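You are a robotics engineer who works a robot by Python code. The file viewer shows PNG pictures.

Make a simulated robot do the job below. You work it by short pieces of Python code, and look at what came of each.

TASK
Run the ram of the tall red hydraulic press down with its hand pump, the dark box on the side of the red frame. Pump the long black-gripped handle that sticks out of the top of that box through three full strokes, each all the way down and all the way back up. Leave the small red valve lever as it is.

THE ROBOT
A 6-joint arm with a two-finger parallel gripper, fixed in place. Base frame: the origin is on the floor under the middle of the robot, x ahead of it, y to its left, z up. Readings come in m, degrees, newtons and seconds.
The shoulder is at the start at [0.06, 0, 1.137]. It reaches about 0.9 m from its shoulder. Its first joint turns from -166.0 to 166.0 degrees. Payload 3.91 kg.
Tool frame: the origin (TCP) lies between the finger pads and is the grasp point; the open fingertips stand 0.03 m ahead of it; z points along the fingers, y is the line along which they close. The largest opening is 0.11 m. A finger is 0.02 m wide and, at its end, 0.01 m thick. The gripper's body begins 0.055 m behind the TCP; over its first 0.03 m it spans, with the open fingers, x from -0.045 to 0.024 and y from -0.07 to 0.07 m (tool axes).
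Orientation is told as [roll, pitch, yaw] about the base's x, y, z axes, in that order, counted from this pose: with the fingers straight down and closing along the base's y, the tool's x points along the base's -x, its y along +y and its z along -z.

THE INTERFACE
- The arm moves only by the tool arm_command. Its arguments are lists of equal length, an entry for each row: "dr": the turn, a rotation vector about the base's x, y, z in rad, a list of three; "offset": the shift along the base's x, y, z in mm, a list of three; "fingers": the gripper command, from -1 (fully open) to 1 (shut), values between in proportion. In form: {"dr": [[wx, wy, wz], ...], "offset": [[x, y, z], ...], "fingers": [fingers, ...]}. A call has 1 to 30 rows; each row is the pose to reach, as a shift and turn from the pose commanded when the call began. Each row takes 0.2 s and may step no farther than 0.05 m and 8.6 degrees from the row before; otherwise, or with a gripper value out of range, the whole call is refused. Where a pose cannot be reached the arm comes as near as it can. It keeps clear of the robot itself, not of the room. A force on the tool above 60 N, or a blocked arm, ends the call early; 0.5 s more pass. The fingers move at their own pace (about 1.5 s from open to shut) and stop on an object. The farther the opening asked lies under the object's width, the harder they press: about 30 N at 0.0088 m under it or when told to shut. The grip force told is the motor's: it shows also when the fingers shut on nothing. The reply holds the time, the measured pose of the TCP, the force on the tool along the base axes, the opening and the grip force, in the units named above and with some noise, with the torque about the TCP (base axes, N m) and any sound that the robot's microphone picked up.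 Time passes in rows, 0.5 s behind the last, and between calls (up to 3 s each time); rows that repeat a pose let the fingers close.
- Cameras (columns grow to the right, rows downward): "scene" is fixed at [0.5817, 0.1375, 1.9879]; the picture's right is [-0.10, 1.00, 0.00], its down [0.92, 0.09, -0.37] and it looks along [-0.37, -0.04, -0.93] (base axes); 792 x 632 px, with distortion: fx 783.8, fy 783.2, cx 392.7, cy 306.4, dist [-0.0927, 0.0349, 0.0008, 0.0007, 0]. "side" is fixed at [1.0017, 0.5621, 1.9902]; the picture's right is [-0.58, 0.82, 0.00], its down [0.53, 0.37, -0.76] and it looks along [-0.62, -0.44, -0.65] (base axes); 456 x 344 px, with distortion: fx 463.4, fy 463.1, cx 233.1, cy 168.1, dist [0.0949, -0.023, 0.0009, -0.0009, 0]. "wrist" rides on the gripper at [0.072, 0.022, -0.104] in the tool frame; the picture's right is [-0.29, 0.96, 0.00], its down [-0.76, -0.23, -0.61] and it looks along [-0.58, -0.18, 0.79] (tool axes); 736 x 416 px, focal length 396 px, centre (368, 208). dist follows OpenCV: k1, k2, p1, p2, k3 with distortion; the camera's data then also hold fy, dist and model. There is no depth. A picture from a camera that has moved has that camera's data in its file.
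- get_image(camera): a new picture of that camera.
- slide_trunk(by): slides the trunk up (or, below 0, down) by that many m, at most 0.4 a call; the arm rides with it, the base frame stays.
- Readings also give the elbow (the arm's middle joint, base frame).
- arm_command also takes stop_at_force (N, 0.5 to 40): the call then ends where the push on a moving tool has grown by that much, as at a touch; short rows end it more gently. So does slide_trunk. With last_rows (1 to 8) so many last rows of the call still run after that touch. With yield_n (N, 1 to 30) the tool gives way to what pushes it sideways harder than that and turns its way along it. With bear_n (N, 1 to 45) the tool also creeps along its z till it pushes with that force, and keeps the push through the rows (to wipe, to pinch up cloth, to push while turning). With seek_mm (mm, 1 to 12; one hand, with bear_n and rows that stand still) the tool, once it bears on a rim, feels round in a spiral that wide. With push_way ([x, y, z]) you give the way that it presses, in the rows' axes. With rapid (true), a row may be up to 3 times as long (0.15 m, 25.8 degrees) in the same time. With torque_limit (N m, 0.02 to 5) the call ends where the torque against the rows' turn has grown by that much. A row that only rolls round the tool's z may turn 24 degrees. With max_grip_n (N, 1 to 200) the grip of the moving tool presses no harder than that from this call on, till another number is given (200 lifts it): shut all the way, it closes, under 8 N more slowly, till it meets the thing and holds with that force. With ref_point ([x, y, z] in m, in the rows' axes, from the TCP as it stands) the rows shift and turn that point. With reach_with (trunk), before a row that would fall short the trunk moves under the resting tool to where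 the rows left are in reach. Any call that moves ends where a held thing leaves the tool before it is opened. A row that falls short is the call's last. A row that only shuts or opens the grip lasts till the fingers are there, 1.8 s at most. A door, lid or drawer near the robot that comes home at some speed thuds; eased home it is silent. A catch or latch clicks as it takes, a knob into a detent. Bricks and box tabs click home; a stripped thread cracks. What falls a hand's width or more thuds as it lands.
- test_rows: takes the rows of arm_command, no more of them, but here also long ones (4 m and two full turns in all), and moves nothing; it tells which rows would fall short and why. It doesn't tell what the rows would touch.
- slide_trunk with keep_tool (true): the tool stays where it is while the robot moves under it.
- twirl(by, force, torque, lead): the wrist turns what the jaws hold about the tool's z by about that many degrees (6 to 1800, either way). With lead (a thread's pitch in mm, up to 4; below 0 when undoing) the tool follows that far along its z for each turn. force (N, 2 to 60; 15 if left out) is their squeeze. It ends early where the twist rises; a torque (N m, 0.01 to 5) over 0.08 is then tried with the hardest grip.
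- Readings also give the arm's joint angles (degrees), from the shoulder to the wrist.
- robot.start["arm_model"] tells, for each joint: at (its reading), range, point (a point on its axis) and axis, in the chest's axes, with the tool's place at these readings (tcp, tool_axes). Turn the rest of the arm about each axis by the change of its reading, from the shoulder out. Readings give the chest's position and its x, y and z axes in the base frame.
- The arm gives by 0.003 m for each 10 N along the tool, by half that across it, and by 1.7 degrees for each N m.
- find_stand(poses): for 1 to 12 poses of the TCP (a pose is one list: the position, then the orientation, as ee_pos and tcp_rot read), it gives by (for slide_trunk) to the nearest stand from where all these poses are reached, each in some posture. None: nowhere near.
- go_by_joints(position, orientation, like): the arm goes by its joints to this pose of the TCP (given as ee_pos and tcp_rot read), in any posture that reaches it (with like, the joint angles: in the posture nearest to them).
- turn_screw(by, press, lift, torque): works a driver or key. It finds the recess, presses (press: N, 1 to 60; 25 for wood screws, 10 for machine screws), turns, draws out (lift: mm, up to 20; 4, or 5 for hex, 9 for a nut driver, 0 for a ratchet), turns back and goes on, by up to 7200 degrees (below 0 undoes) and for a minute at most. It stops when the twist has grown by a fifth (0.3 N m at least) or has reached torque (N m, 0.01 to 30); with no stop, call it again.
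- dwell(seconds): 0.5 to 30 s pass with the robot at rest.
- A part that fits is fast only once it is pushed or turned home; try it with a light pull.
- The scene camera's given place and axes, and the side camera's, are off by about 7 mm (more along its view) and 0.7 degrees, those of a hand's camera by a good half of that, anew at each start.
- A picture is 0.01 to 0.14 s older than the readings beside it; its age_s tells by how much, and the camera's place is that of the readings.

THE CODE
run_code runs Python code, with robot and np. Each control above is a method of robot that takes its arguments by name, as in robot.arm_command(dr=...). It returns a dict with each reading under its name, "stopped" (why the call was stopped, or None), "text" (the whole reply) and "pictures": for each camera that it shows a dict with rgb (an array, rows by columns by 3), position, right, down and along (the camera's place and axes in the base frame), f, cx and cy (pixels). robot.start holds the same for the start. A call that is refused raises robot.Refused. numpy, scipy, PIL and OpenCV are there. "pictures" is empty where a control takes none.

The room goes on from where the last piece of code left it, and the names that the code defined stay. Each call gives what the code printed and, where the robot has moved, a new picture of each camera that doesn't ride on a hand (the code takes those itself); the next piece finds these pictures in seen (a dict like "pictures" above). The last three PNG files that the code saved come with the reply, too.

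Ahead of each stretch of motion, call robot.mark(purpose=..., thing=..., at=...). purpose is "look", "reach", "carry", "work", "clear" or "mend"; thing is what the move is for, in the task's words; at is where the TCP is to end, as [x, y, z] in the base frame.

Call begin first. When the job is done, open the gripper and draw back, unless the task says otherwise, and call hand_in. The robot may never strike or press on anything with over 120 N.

Request:
begin()

```text
The code runs in /workdir/runs/start0.
time_s: 0.0
ee_pos: [0.3259, 0.0015, 1.4021]
tcp_rot: [0.0, -0.2, 0.0]
ft_force: [0.6, 0.2, -0.6]
wrist_torque: [0.04, 0.03, -0.01]
grip_width: 0.1098
finger_force: 0.0
joint angles: [-0.2, -3.8, 0.0, 69.7, 0.1, 114.0, 0.2]
elbow: [0.0058, 0.0002, 1.4987]
trunk travel left (down, up): [-0.577, 0.013]
chest position: [0.0008, 0.0006, 1.1373]
chest axes: [[1.0, -0.0002, 0.0], [0.0002, 1.0, -0.0005], [0.0, 0.0005, 1.0]]
at 0 s; pictures: scene, side
```

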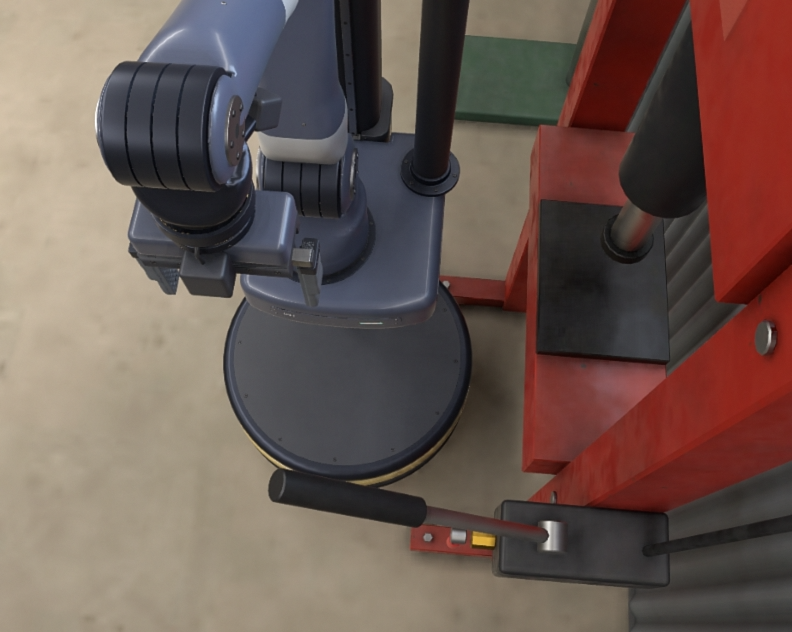

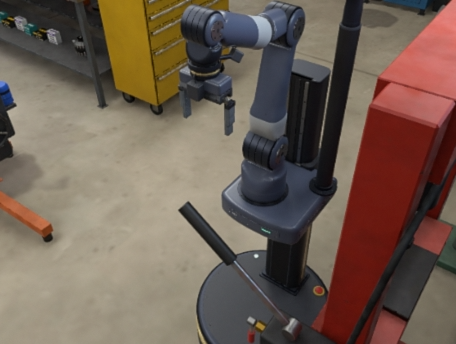

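```python
import cv2
from PIL import Image
print(robot.start.keys())
print(robot.start['arm_model'])
P={}
for c in ['scene','side','wrist']:
    r=robot.get_image(camera=c)
    P[c]=r['pictures'][c]
    print(c,{k:v for k,v in P[c].items() if k!='rgb'})
Image.fromarray(P['wrist']['rgb']).save('w.png')
Image.fromarray(P['scene']['rgb'][440:620,250:700]).resize((1800,720),Image.LANCZOS).save('sc.png')
Image.fromarray(P['side']['rgb'][184:344,160:360]).resize((1200,960),Image.LANCZOS).save('sd.png')
```

```text
dict_keys(['stopped', 'text', 'time_s', 'ee_pos', 'tcp_rot', 'ft_force', 'wrist_torque', 'grip_width', 'finger_force', 'joint angles', 'elbow', 'trunk travel left (down, up)', 'chest position', 'chest axes', 'pictures', 'arm_model'])
{'at': [-0.19, -3.77, 0.0, 69.7, 0.08, 113.98, 0.24], 'range': [[-164.0, 164.0], [-84.0, 118.0], [0.0, 0.0], [2.0, 152.0], [-164.0, 164.0], [-115.0, 115.0], [-172.0, 172.0]], 'point': [[0.06, -0.0004, -0.1655], [0.06, -0.0005, 0.0002], [0.0528, -0.0006, 0.1091], [0.0061, -0.0009, 0.3614], [0.1165, -0.0005, 0.3779], [0.3251, 0.0001, 0.4711], [0.3252, 0.0003, 0.4011]], 'axis': [[0.0, 0.0005, -1.0], [-0.0032, 1.0, 0.0005], [0.0, 0.0, 0.0], [-0.0032, 1.0, 0.0005], [0.913, 0.0028, 0.408], [-0.0038, 1.0, 0.0017], [0.0017, 0.0017, -1.0]], 'slides': [False, False, False, False, False, False, False], 'tcp': [0.3254, 0.0005, 0.2661], 'tool_axes': [[-1.0, 0.0003, -0.0017], [0.0003, 1.0, 0.0017], [0.0017, 0.0017, -1.0]]}
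scene {'position': array([0.5817, 0.1375, 1.9879]), 'right': array([-0.0962,  0.9954,  0.    ]), 'down': array([ 0.9245,  0.0894, -0.3705]), 'along': array([-0.3688, -0.0356, -0.9288]), 'f': 783.8, 'cx': 392.7, 'cy': 306.4, 'fy': 783.2, 'dist': array([-0.0927,  0.0349,  0.0008,  0.0007,  0.    ]), 'model': 'radial', 'age_s': 0.028}
side {'position': array([1.0017, 0.5621, 1.9902]), 'right': array([-0.5793,  0.8151,  0.    ]), 'down': array([ 0.5258,  0.3737, -0.7642]), 'along': array([-0.6229, -0.4427, -0.645 ]), 'f': 463.4, 'cx': 233.1, 'cy': 168.1, 'fy': 463.1, 'dist': array([ 0.0949, -0.023 ,  0.0009, -0.0009,  0.    ]), 'model': 'radial', 'age_s': 0.043}
wrist {'position': array([0.2537, 0.0237, 1.507 ]), 'right': array([0.2906, 0.9568, 0.0014]), 'down': array([ 0.7587, -0.2312,  0.6089]), 'along': array([ 0.583 , -0.1759, -0.7932]), 'f': 395.6, 'cx': 368.0, 'cy': 208.0, 'age_s': 0.026}
at 0 s; pictures: w.png, sc.png, sd.png
```

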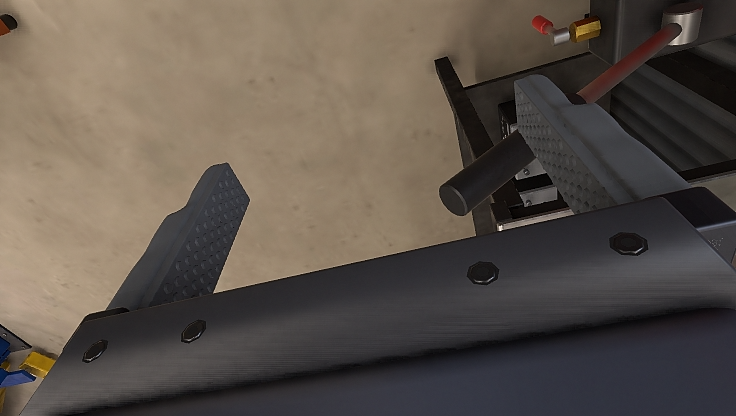

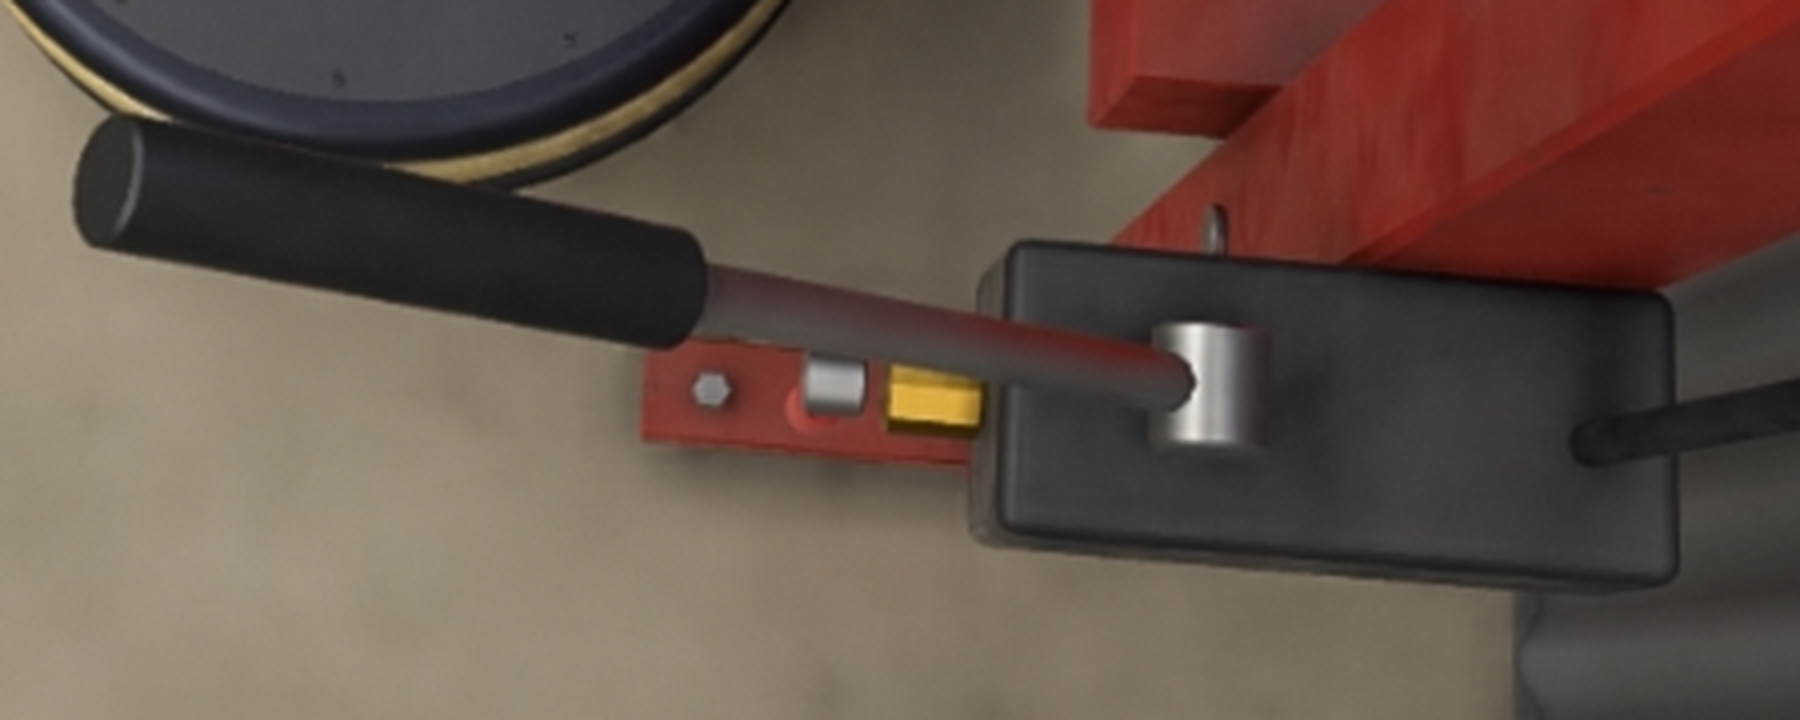

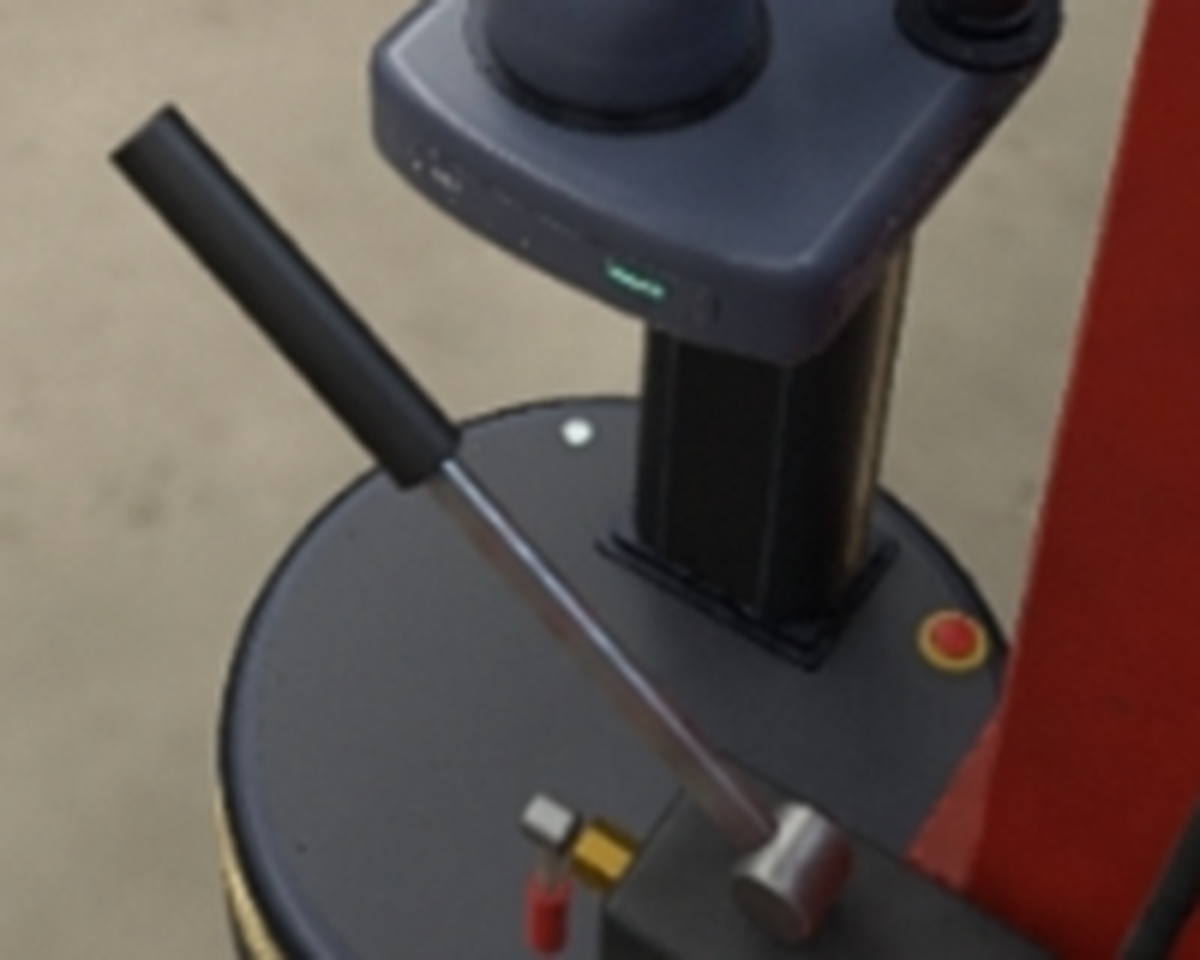

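```python
def ray(p,uv):
    K=np.array([[p['f'],0,p['cx']],[0,p.get('fy',p['f']),p['cy']],[0,0,1]])
    d=np.array(p.get('dist',np.zeros(5)),float)
    x,y=cv2.undistortPoints(np.array([[uv]],float),K,d)[0,0]
    v=x*p['right']+y*p['down']+p['along']
    return np.array(p['position']),v/np.linalg.norm(v)
def proj(p,X):
    K=np.array([[p['f'],0,p['cx']],[0,p.get('fy',p['f']),p['cy']],[0,0,1]])
    d=np.array(p.get('dist',np.zeros(5)),float)
    Rm=np.array([p['right'],p['down'],p['along']])
    Xc=(np.atleast_2d(X)-p['position'])@Rm.T
    return cv2.projectPoints(Xc,np.zeros(3),np.zeros(3),K,d)[0][:,0]
def tri(obs):
    A=np.zeros((3,3));b=np.zeros(3)
    rs=[ray(p,uv) for p,uv in obs]
    for o,v in rs:
        M=np.eye(3)-np.outer(v,v);A+=M;b+=M@o
    X=np.linalg.solve(A,b)
    return X,[round(float(np.linalg.norm(np.cross(X-o,v))),4) for o,v in rs]
pts={'tip':[(276.5,484.5),(183.4,205.4),(453,200)],
     'gend':[(422,512),(231.2,261),(577,103)],
     'piv':[(551.5,536),(291.7,329),(682,25)],
     'valve':[(458,536.5),(251,320),(560,36)]}
T={}
for k,v in pts.items():
    o=list(zip([P['scene'],P['side'],P['wrist']],v))
    print(k,tri(o),tri(o[:2]),tri([o[0],o[2]]))
    T[k]=tri(o)[0]
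d=T['tip']-T['piv'];print(d,np.linalg.norm(d),np.degrees(np.arctan2(d[2],np.hypot(d[0],d[1]))))
Image.fromarray(P['wrist']['rgb'][0:240,420:736]).resize((1580,1200),Image.LANCZOS).save('w.png')
```

```text
tip (array([0.46454999, 0.02935625, 1.2441378 ]), [0.0172, 0.0112, 0.007]) (array([0.46850016, 0.02883195, 1.25143978]), [0.0139, 0.0139]) (array([0.47296406, 0.02548237, 1.23094936]), [0.0104, 0.0104])
gend (array([0.4635626 , 0.16692905, 1.14471146]), [0.0153, 0.0076, 0.0084]) (array([0.47007765, 0.16597629, 1.15510515]), [0.0108, 0.0108]) (array([0.46926451, 0.16803185, 1.13113703]), [0.0107, 0.0107])
piv (array([0.46393523, 0.32916045, 1.02639593]), [0.016, 0.0113, 0.0047]) (array([0.46647608, 0.32758484, 1.02867796]), [0.0136, 0.0136]) (array([0.46833858, 0.32666076, 1.02176133]), [0.0103, 0.0103])
valve (array([0.46424172, 0.2216439 , 0.95849134]), [0.0183, 0.0114, 0.0071]) (array([0.47084555, 0.22098486, 0.97112972]), [0.0144, 0.0144]) (array([0.47120287, 0.22251947, 0.93874639]), [0.0116, 0.0116])
[ 0.00061475 -0.29980419  0.21774187] 0.37053266339586916 35.99010663382512
at 0 s; pictures: w.png
```

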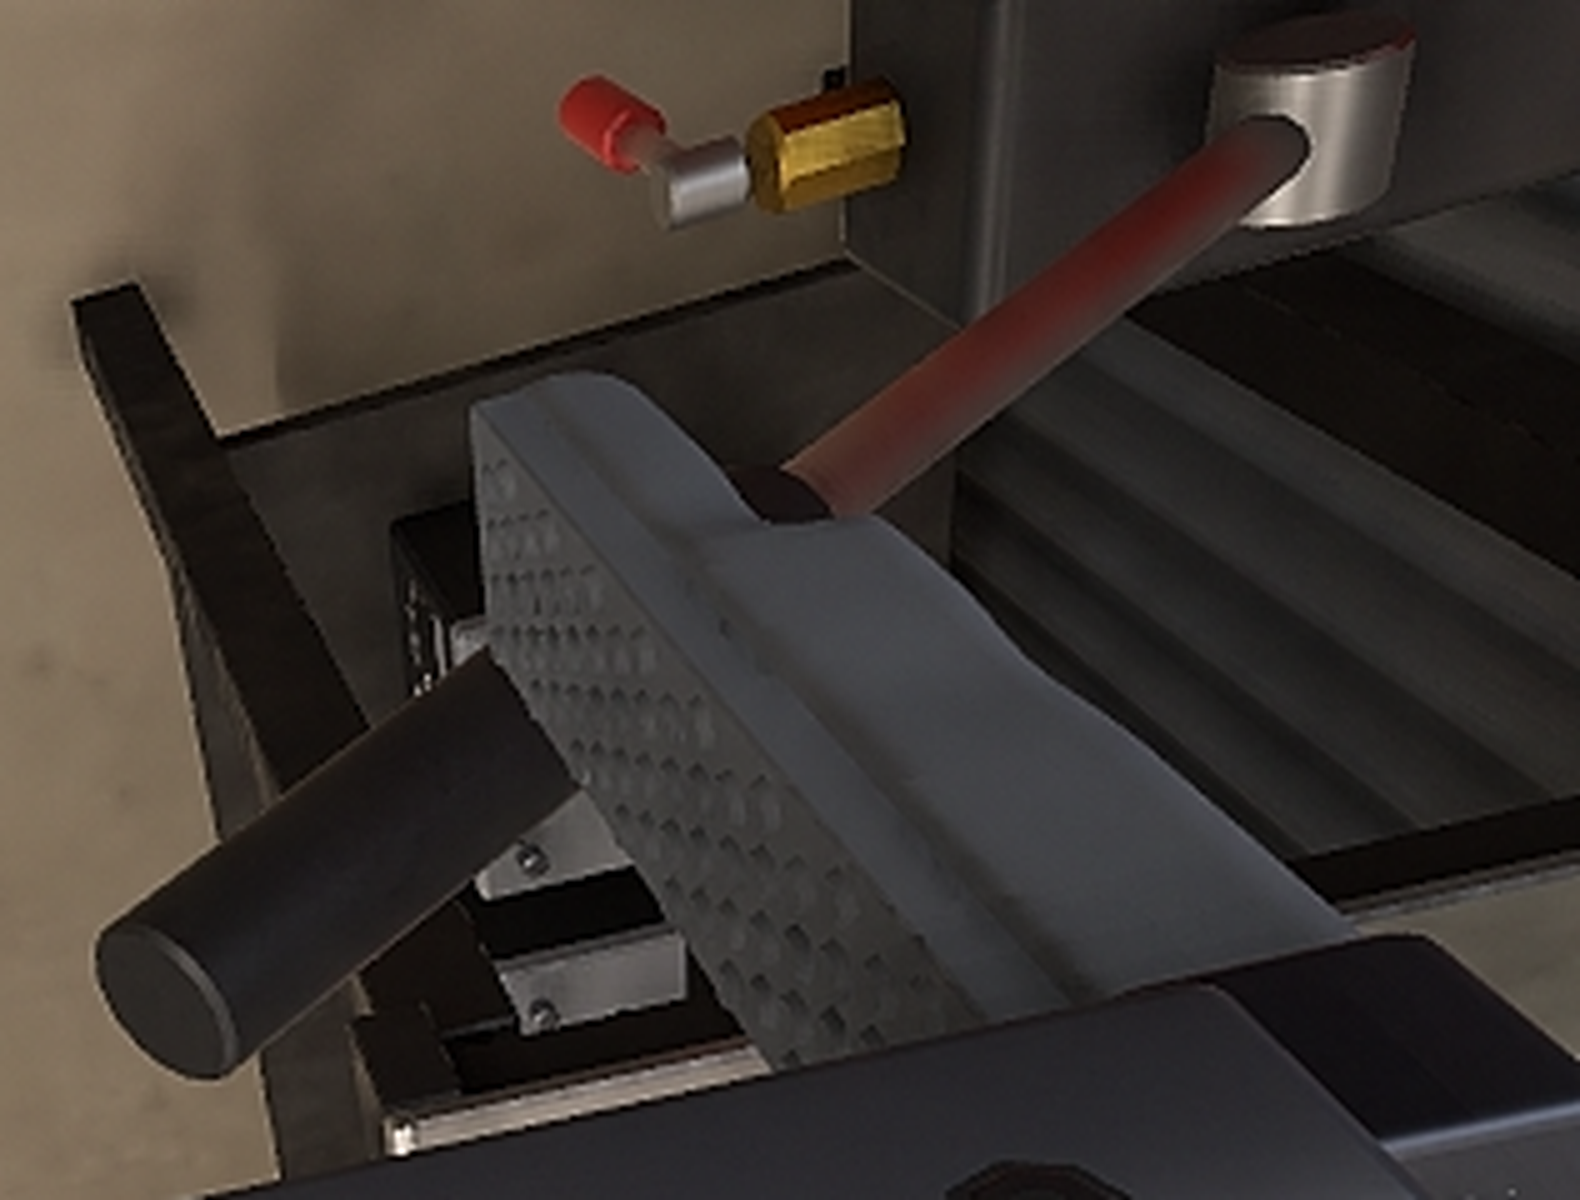

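```python
from scipy.spatial.transform import Rotation as Ro
R0=np.diag([-1.,1,-1])
def toolR(rpy): return Ro.from_euler('xyz',rpy,degrees=True).as_matrix()@R0
def rpy(R): return Ro.from_matrix(R@R0.T).as_euler('xyz',degrees=True)
st=robot.start
p0=np.array(st['ee_pos']);Rt=toolR(st['tcp_rot'])
fp=[]
for sy in(-1,1):
    for sx in(-1,1):
        for yy in (0.055,0.065):
            fp.append(p0+Rt@np.array([sx*0.01,sy*yy,0.03]))
fp=np.array(fp)
def crop(p,box,s,X=None,name='a.png'):
    x0,y0,x1,y1=box
    im=cv2.resize(p['rgb'][y0:y1,x0:x1],None,fx=s,fy=s,interpolation=cv2.INTER_CUBIC).copy()
    if X is not None:
        for u,v in proj(p,X):
            cv2.circle(im,(int((u-x0+.5)*s),int((v-y0+.5)*s)),3,(0,255,0),-1)
    Image.fromarray(im).save(name)
crop(P['scene'],(110,180,350,330),6,fp,'sc.png')
crop(P['side'],(160,60,260,150),10,fp,'sd.png')
crop(P['wrist'],(0,0,736,416),2,fp,'w.png')
```

```text
at 0 s; pictures: sc.png, sd.png, w.png
```

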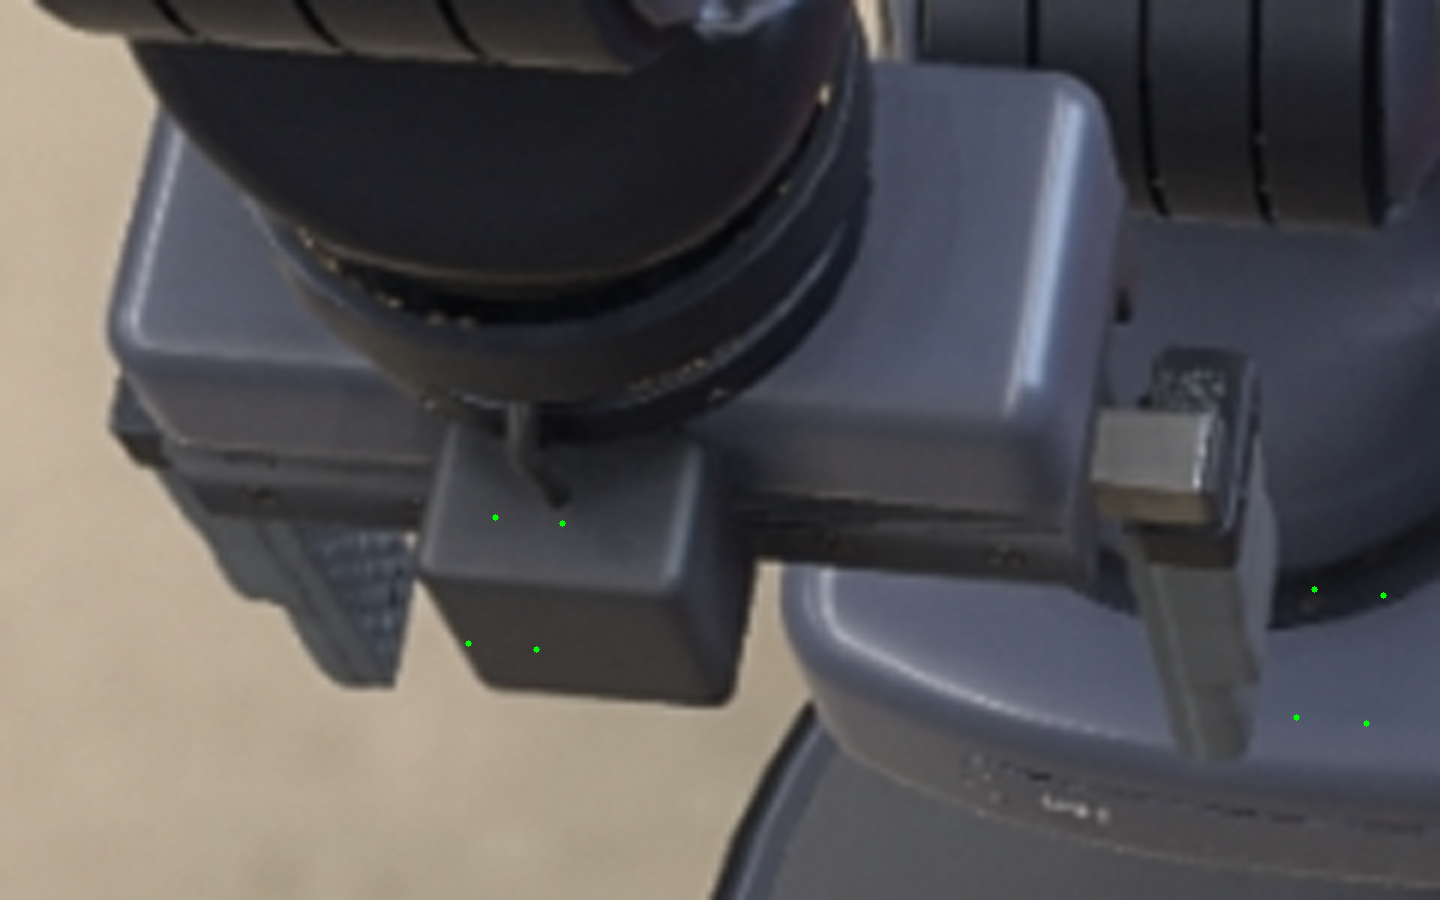

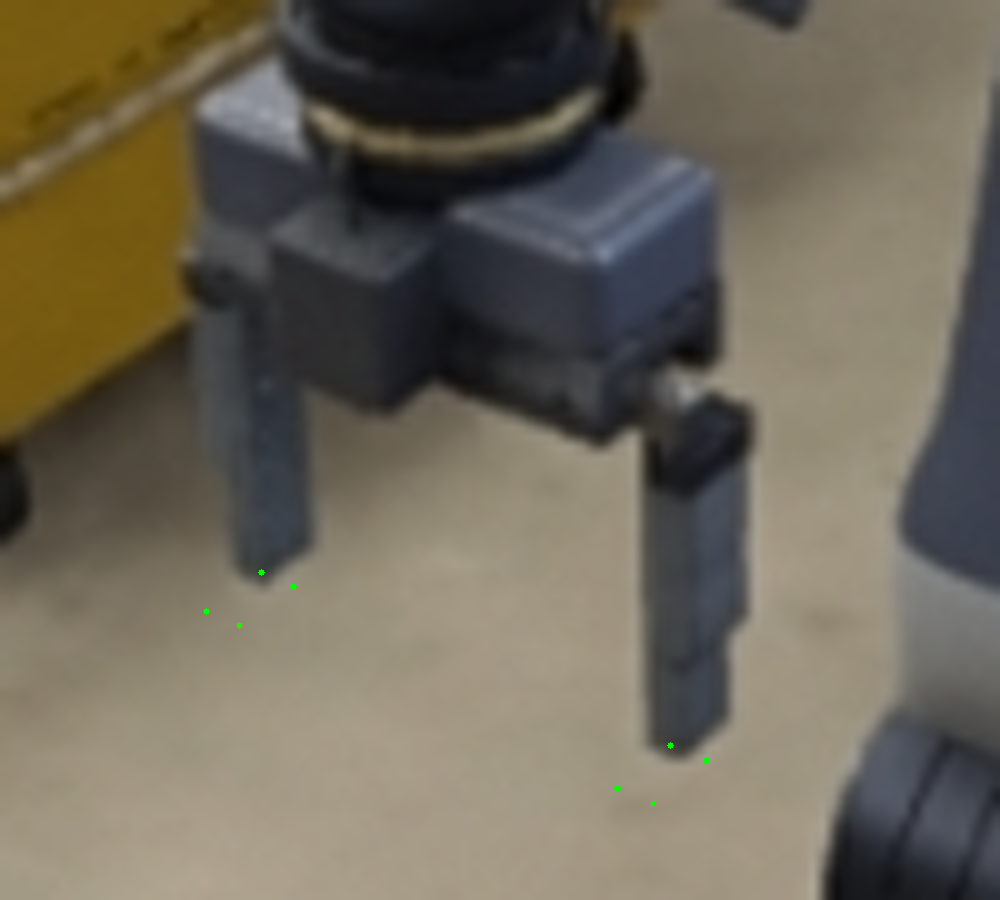

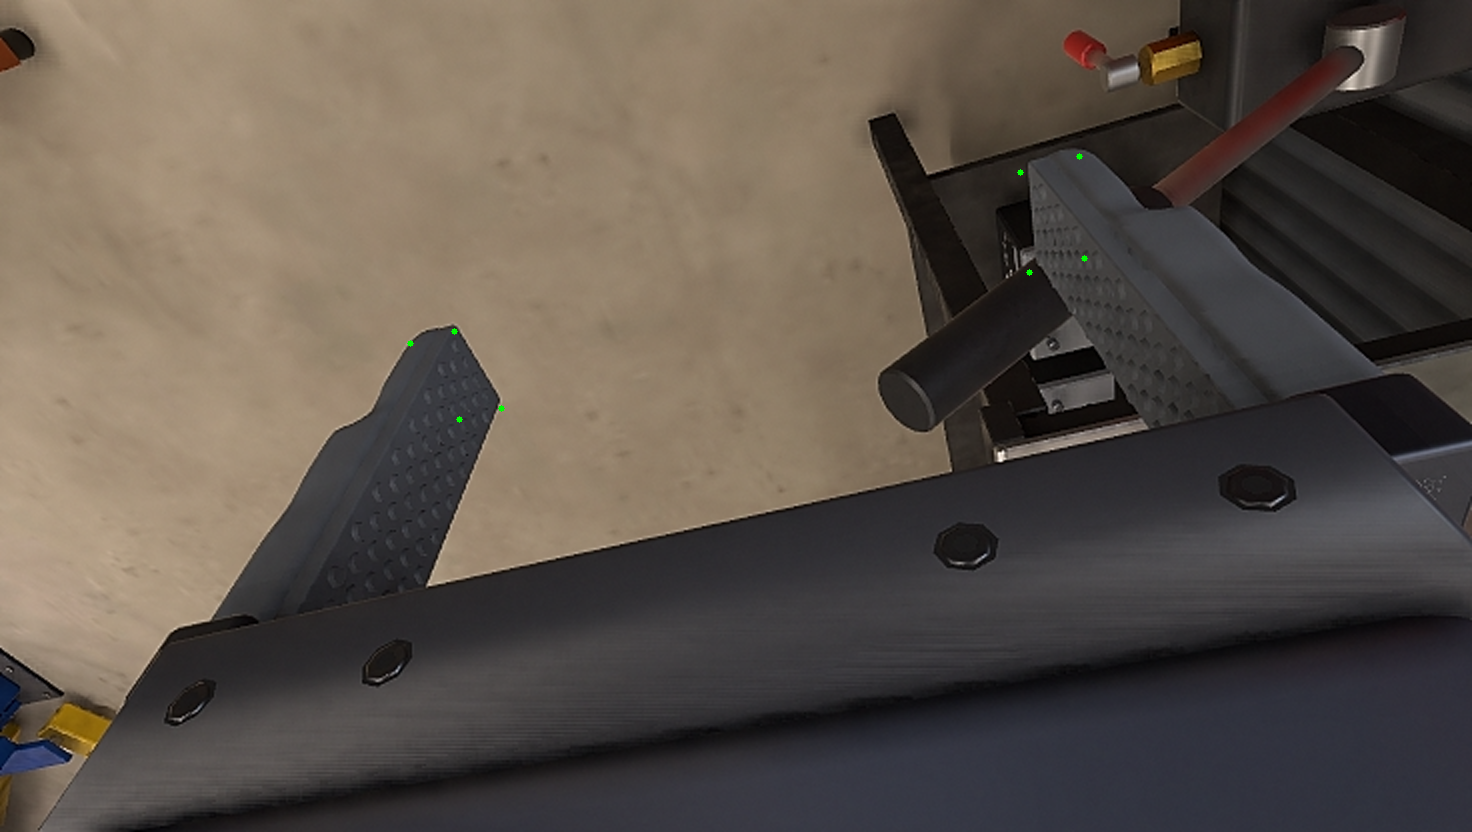

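```python
from scipy.optimize import least_squares
def adj(p,x):
    q=dict(p);Rr=Ro.from_rotvec(x[3:6]).as_matrix()
    q['position']=p['position']+x[:3]
    for k in('right','down','along'):q[k]=Rr@p[k]
    return q
F=lambda sx,y:p0+Rt@np.array([sx*0.01,y,0.03])
known=[('scene',F(-1,-.055),(175,293.8)),('scene',F(-1,.055),(307,305.3)),
 ('side',F(-1,-.055),(185.7,118.1)),('side',F(1,-.055),(190.9,114.3)),('side',F(-1,.064),(227.7,135.4)),('side',F(1,.064),(232.5,131.5)),
 ('wrist',F(1,-.055),(227,162)),('wrist',F(-1,-.055),(249,200)),('wrist',F(1,.055),(514,81)),('wrist',F(-1,.055),(517.5,130.5))]
pts={'tip':[(276.7,484.7),(183.4,205.4),(452.5,200)],
     'gend':[(422,512),(231.2,261),(578,100.5)],
     'piv':[(551.7,535.8),(291.7,329),(681.5,24.5)],
     'valve':[(458,535.5),(251.2,320),(559.7,36.3)],
     'brass':[(483,539.5),(260.2,326),(585,28.7)]}
cams=['scene','side','wrist'];names=list(pts)
def res(x):
    C={c:adj(P[c],x[6*i:6*i+6]) for i,c in enumerate(cams)}
    r=[]
    for i,c in enumerate(cams):
        s=0.55 if c=='wrist' else 1
        r+=list(x[6*i:6*i+3]/(0.006*s))+list(x[6*i+3:6*i+6]/(np.radians(.55)*s))
    for c,X,uv in known: r+=list((proj(C[c],X)[0]-uv)/{'scene':1.5,'side':1,'wrist':3}[c])
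    for j,n in enumerate(names):
        X=x[18+3*j:21+3*j]
        for c,uv in zip(cams,pts[n]): r+=list((proj(C[c],X)[0]-uv)/1.)
    return np.array(r)
x0=np.r_[np.zeros(18),np.concatenate([tri(list(zip([P[c] for c in cams],pts[n])))[0] for n in names])]
s=least_squares(res,x0,x_scale=0.01)
np.set_printoptions(precision=4,suppress=True,linewidth=150)
print(s.cost,s.x[:18].reshape(3,6));print(s.fun.round(1))
cov=np.linalg.inv(s.jac.T@s.jac)
for j,n in enumerate(names):
    T[n]=s.x[18+3*j:21+3*j];print(n,T[n],np.sqrt(np.diag(cov))[18+3*j:21+3*j])
CX={c:s.x[6*i:6*i+6] for i,c in enumerate(cams)}
d=T['tip']-T['piv'];print(d,np.linalg.norm(d),np.degrees(np.arctan2(d[2],np.hypot(d[0],d[1]))))
Cs=adj(P['scene'],CX['scene'])
def onz(p,uv,z):
    o,v=ray(p,uv);return o+v*(z-o[2])/v[2]
for uv in[(502,501),(668,513),(668,585),(500,572)]: print(onz(Cs,uv,T['piv'][2]-0.02))
```

```text
17.62832559121369 [[-0.0042  0.0082 -0.0109  0.008   0.0104 -0.0072]
 [ 0.0034  0.0005  0.0007  0.004  -0.0067  0.004 ]
 [ 0.0017 -0.0014 -0.0009  0.0012 -0.0029 -0.0006]]
[-0.7  1.4 -1.8  0.8  1.1 -0.8  0.6  0.1  0.1  0.4 -0.7  0.4  0.5 -0.4 -0.3  0.2 -0.5 -0.1  1.1  0.5 -1.   0.2  0.2 -0.3  0.5 -0.3 -0.8  0.1 -0.4
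 -0.2 -0.1 -0.3  0.5  0.1 -0.1 -0.4  0.1  0.1  0.2 -0.  -0.8 -0.3  0.  -0.1  0.5 -0.9  2.3  0.9 -0.9  1.3  0.4  1.2 -1.3 -1.1  0.1 -1.  -0.4  0.1
 -0.6  0.1  0.5 -0.4 -0.7 -0.9  0.9  1.2  0.3  0.7]
tip [0.4651 0.0336 1.2393] [0.0012 0.0011 0.002 ]
gend [0.4628 0.1744 1.1368] [0.0016 0.0015 0.0027]
piv [0.4642 0.3343 1.0215] [0.0022 0.0023 0.004 ]
valve [0.4643 0.2277 0.951 ] [0.0022 0.0021 0.0047]
brass [0.4653 0.2591 0.9516] [0.0022 0.0022 0.0047]
[ 0.0009 -0.3008  0.2179] 0.37138119911385514 35.91644084853998
[0.4236 0.2756 1.0015]
[0.4217 0.482  1.0015]
[0.5074 0.4795 1.0015]
[0.508  0.2768 1.0015]
at 0 s; pictures: none, as the robot has not moved
```

```python
Cd=adj(P['side'],CX['side'])
def onx(p,uv,x):
    o,v=ray(p,uv);return o+v*(x-o[0])/v[0]
print('column',[onx(Cs,uv,0.422) for uv in[(590,507),(792,392),(668,513),(792,470)]])
print('column side',[onx(Cd,uv,0.422) for uv in[(368,108),(325,330),(435,130)]])
piv=np.array([0.4645,0.3343,1.0215]);rg=0.315
def U(th): t=np.radians(th);return np.array([0,-np.cos(t),np.sin(t)])
def N(th): t=np.radians(th);return np.array([0,-np.sin(t),-np.cos(t)])
def RH(th): return np.c_[U(th),np.cross(N(th),U(th)),N(th)]
cmd={'p':p0.copy(),'R':Rt.copy()}
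def mk(poses,f):
    f=np.broadcast_to(f,(len(poses),))
    return dict(dr=[Ro.from_matrix(R@cmd['R'].T).as_rotvec().tolist() for p,R in poses],
                offset=[((p-cmd['p'])*1000).tolist() for p,R in poses],fingers=[float(a) for a in f])
th0=35.9
g=piv+rg*U(th0);pre=g-0.085*N(th0)
print(g,pre,rpy(RH(th0)))
poses=[(pre,RH(th0)),(g,RH(th0))]+[(piv+rg*U(t),RH(t)) for t in (42,30,20,10,0,-10,-20)]
print(robot.test_rows(**mk(poses,-1))['text'])
am=robot.start['arm_model'];chest=np.array(st['chest position'])
def fk(q):
    Rr=np.eye(3);t=np.zeros(3);js=[]
    for i in range(7):
        a=np.array(am['axis'][i]);pt=np.array(am['point'][i])
        js.append(Rr@pt+t+chest)
        if np.linalg.norm(a)<.5: continue
        Ri=Ro.from_rotvec(a/np.linalg.norm(a)*np.radians(q[i]-am['at'][i])).as_matrix()
        t=t+Rr@(pt-Ri@pt);Rr=Rr@Ri
    return Rr@np.array(am['tcp'])+t+chest,Rr@np.array(am['tool_axes']).T,js
def ik(p,R,q0):
    def f(q):
        a,b,_=fk(q);return np.r_[(a-p)*5,Ro.from_matrix(b@R.T).as_rotvec(),1e-3*q[2]]
    return least_squares(f,q0).x
q=np.array(am['at'])
for p,R in poses:
    q=ik(p,R,q);print(q.round(1),fk(q)[2][3],fk(q)[2][5])
```

```text
column [array([0.422 , 0.3845, 1.0019]), array([0.422 , 0.3884, 1.5123]), array([0.422 , 0.4813, 1.0037]), array([0.422 , 0.4956, 1.2938])]
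column side [array([0.422 , 0.3871, 1.6127]), array([0.422 , 0.3998, 1.0207]), array([0.422 , 0.4826, 1.6129])]
[0.4645 0.0791 1.2062] [0.4645 0.129  1.2751] [ 0.  35.9 90. ]
every row is in reach
[-31.7  27.1   0.   63.7 -31.5 107.3 -63. ] [0.179  0.0728 1.4753] [0.4645 0.2492 1.4411]
[-26.3  25.6  -0.   77.7 -31.8  93.8 -61. ] [0.1775 0.0575 1.4787] [0.4645 0.1993 1.3723]
[-30.5  27.8   0.   72.5 -36.1 101.7 -60. ] [0.1841 0.0724 1.4736] [0.4645 0.2374 1.3846]
[-22.1  24.3   0.   82.4 -27.7  86.1 -62.8] [0.1743 0.046  1.4816] [0.4645 0.164  1.3566]
[-15.   24.1   0.   89.2 -20.2  73.2 -68. ] [0.1778 0.0313 1.482 ] [0.4645 0.1084 1.3219]
[ -8.4  26.5  -0.   94.5 -11.4  61.  -75.9] [0.1948 0.0197 1.4767] [0.4645 0.0596 1.2781]
[ -2.7  31.4  -0.   98.1  -0.   50.4 -87.2] [0.2249 0.0077 1.4637] [0.4645 0.0192 1.2265]
[   1.6   38.7   -0.    99.9   14.8   42.7 -102.7] [ 0.2647 -0.006   1.4404] [ 0.4645 -0.0116  1.1687]
[   4.5   47.6   -0.    99.7   32.7   39.1 -121.3] [ 0.3084 -0.0197  1.4052] [ 0.4644 -0.0319  1.1064]
at 0 s; pictures: scene, side
```

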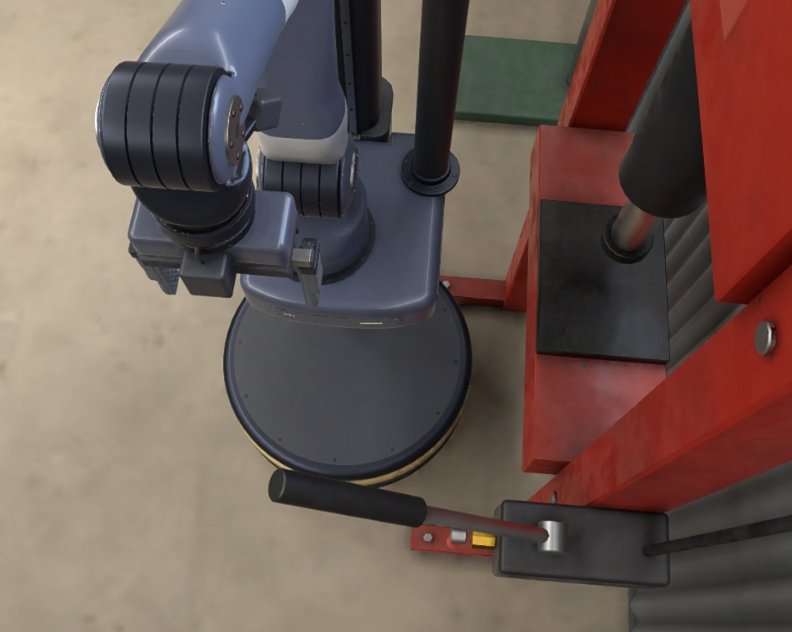

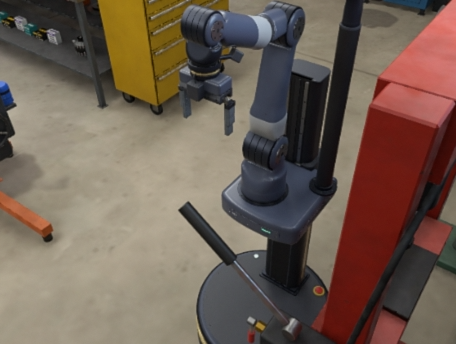

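```python
def line(pa,Ra,pb,Rb,n):
    rv=Ro.from_matrix(Rb@Ra.T).as_rotvec();out=[]
    for i in range(1,n+1):
        t=i/n;s_=t*t*(3-2*t)
        out.append((pa+(pb-pa)*s_,Ro.from_rotvec(rv*s_).as_matrix()@Ra))
    return out
def go(poses,f,**k):
    r=robot.arm_command(**mk(poses,f),**k)
    if r['stopped'] is None: cmd['p'],cmd['R']=poses[-1][0].copy(),poses[-1][1].copy()
    print(r['text']);return r
poses=line(cmd['p'],cmd['R'],pre,RH(th0),18)
fs=np.linspace(-1,-0.4,18)
t=robot.test_rows(**mk(poses,fs))['text'];print(t)
if 'every row is in reach' in t:
    robot.mark(purpose='reach',thing='black-gripped pump handle',at=pre.tolist())
    r=go(poses,fs)
    W1=robot.get_image(camera='wrist')['pictures']['wrist']
    crop(adj(W1,np.zeros(6)),(0,0,736,416),2,np.array([piv+a*U(th0) for a in(0,.1,.197,.25,.315,.371)]),'w.png')
```

```text
every row is in reach
time_s: 4.6
ee_pos: [0.4637, 0.1289, 1.2744]
tcp_rot: [0.1, 36.0, 89.8]
ft_force: [1.6, 0.0, 0.2]
wrist_torque: [0.0, 0.03, -0.04]
grip_width: 0.0768
finger_force: 0.0
joint angles: [-31.6, 26.9, 0.0, 63.6, -31.5, 107.6, -63.0]
elbow: [0.1809, 0.0713, 1.4759]
joints allow a turn about the tool's z of: [230.0, -100.0]
trunk travel left (down, up): [-0.577, 0.013]
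chest position: [0.0006, 0.0011, 1.137]
chest axes: [[1.0, 0.0, -0.0005], [0.0, 1.0, -0.0009], [0.0005, 0.0009, 1.0]]
at 5 s; pictures: scene, side, w.png
```

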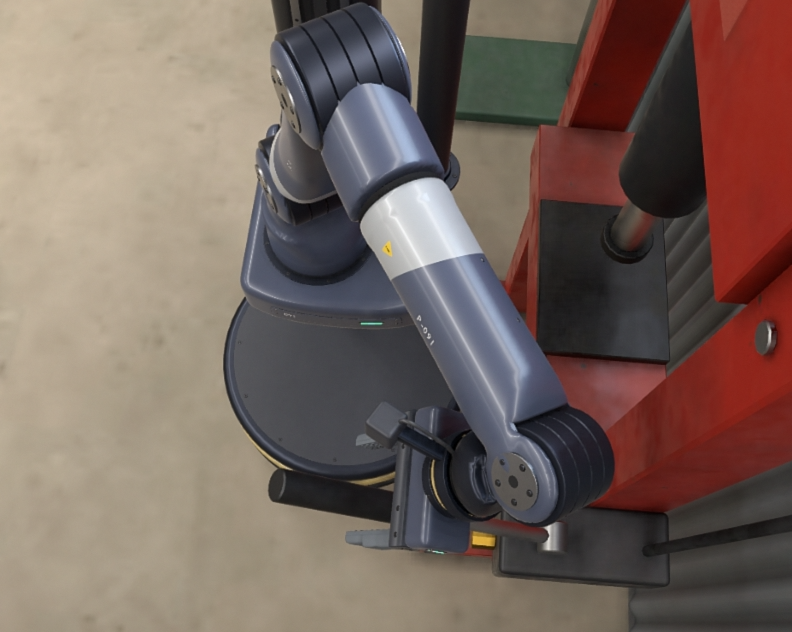

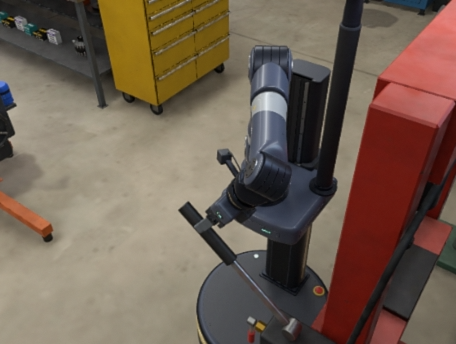

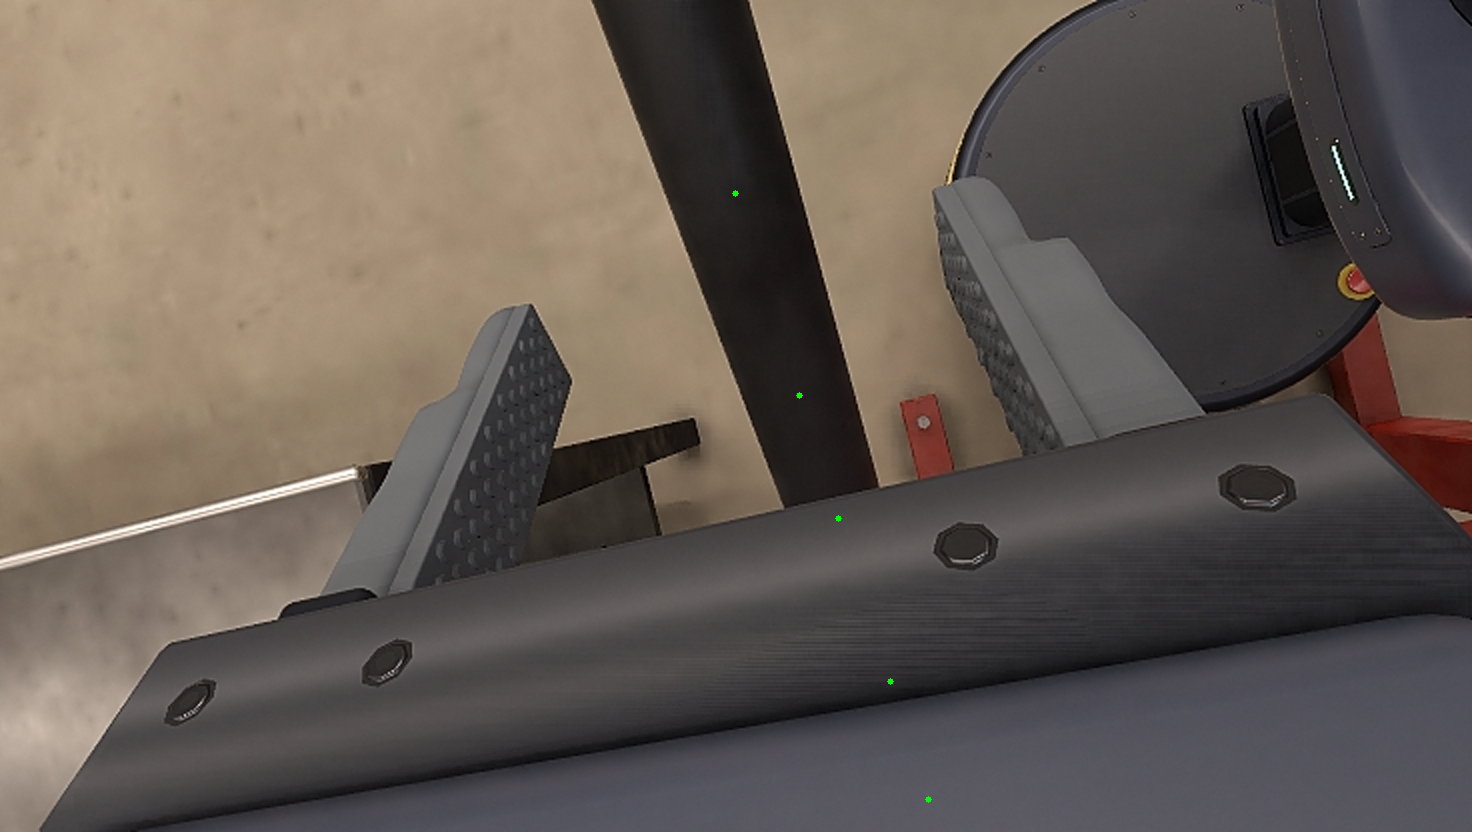

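```python
robot.mark(purpose='reach',thing='black-gripped pump handle',at=g.tolist())
poses=line(cmd['p'],cmd['R'],g,RH(th0),7)
r=go(poses+[poses[-1]],[-.4,-.35,-.3,-.2,-.1,0,0.05,1])
W2=robot.get_image(camera='wrist')
print(W2['text'])
crop(W2['pictures']['wrist'],(0,0,736,416),2,np.array([piv+a*U(th0) for a in(0,.1,.197,.25,.315,.371)]),'w.png')
```

```text
time_s: 7.1
ee_pos: [0.4639, 0.0787, 1.207]
tcp_rot: [0.1, 36.1, 90.1]
ft_force: [2.5, 0.6, 1.3]
wrist_torque: [-0.02, 0.0, 0.01]
grip_width: 0.0317
finger_force: 29.6
joint angles: [-26.0, 25.4, 0.0, 77.7, -32.0, 93.9, -61.3]
elbow: [0.177, 0.0557, 1.4778]
joints allow a turn about the tool's z of: [230.0, -110.0]
trunk travel left (down, up): [-0.577, 0.013]
chest position: [0.001, 0.001, 1.1371]
chest axes: [[1.0, -0.0001, -0.0008], [0.0001, 1.0, -0.0008], [0.0008, 0.0008, 1.0]]
taken
at 7 s; pictures: scene, side, w.png
```

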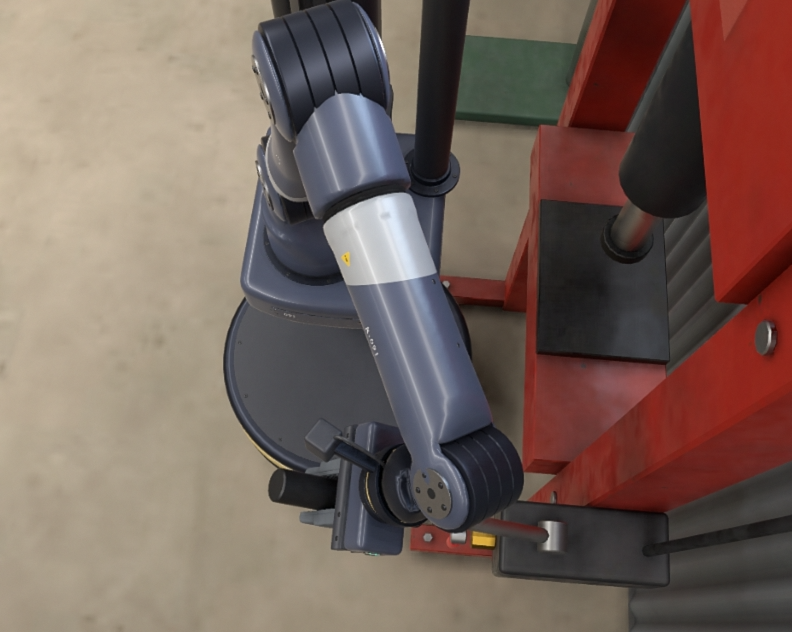

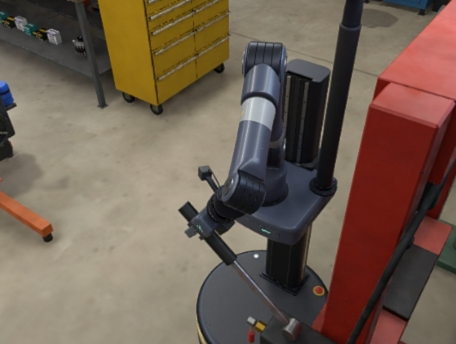

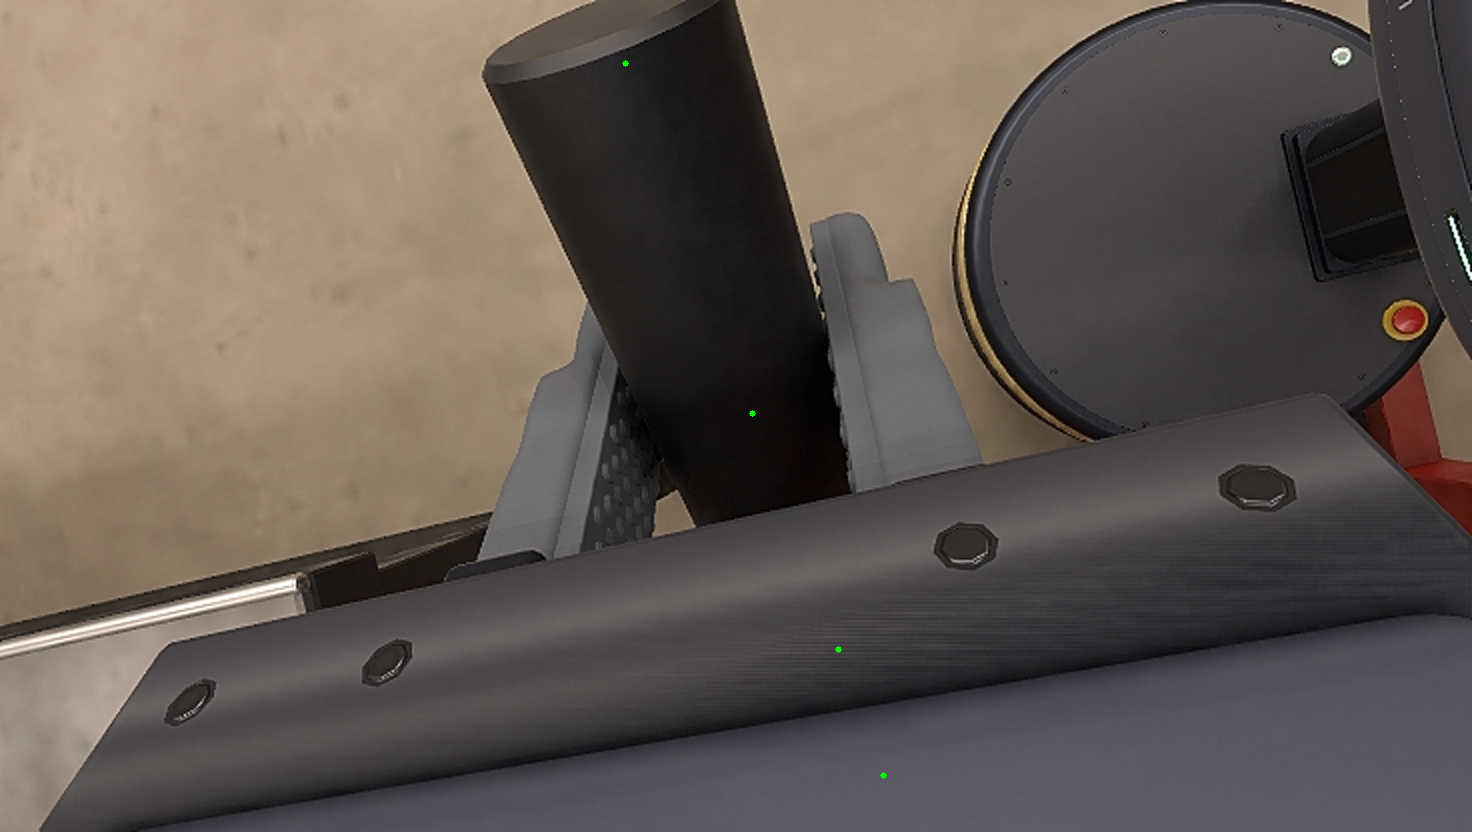

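```python
S0=robot.get_image(camera='scene')['pictures']['scene']
def HP(t): return (piv+rg*U(t),RH(t))
def state(r):
    d=np.array(r['ee_pos'])-piv;th=np.degrees(np.arctan2(d[2],-d[1]));Fv=np.array(r['ft_force'])
    print('theta %.2f r %.4f  F_up %.1f F_out %.1f Fx %.1f'%(th,np.hypot(d[1],d[2]),-Fv@N(th),Fv@U(th),Fv[0]),'stopped:',r['stopped'])
    return th
robot.mark(purpose='work',thing='pump handle, stroke 1 down',at=HP(22)[0].tolist())
r=go([HP(t) for t in np.linspace(th0,22,9)[1:]],1,stop_at_force=35)
th=state(r)
W3=robot.get_image(camera='wrist')['pictures']['wrist']
Image.fromarray(W3['rgb']).save('w.png')
```

```text
time_s: 10.5
ee_pos: [0.4639, 0.0422, 1.1451]
tcp_rot: [-0.1, 22.5, 90.2]
ft_force: [5.1, 1.1, 8.2]
wrist_torque: [-0.14, 0.0, -0.05]
grip_width: 0.0317
finger_force: 30.0
joint angles: [-16.5, 23.6, 0.0, 87.4, -22.1, 76.6, -66.9]
elbow: [0.1713, 0.034, 1.4832]
joints allow a turn about the tool's z of: [240.0, -100.0]
trunk travel left (down, up): [-0.577, 0.013]
chest position: [0.0009, 0.0009, 1.1371]
chest axes: [[1.0, 0.0, -0.0008], [0.0, 1.0, -0.0007], [0.0008, 0.0007, 1.0]]
theta 22.94 r 0.3172  F_up 8.0 F_out 2.2 Fx 5.1 stopped: None
at 10 s; pictures: scene, side, w.png
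```

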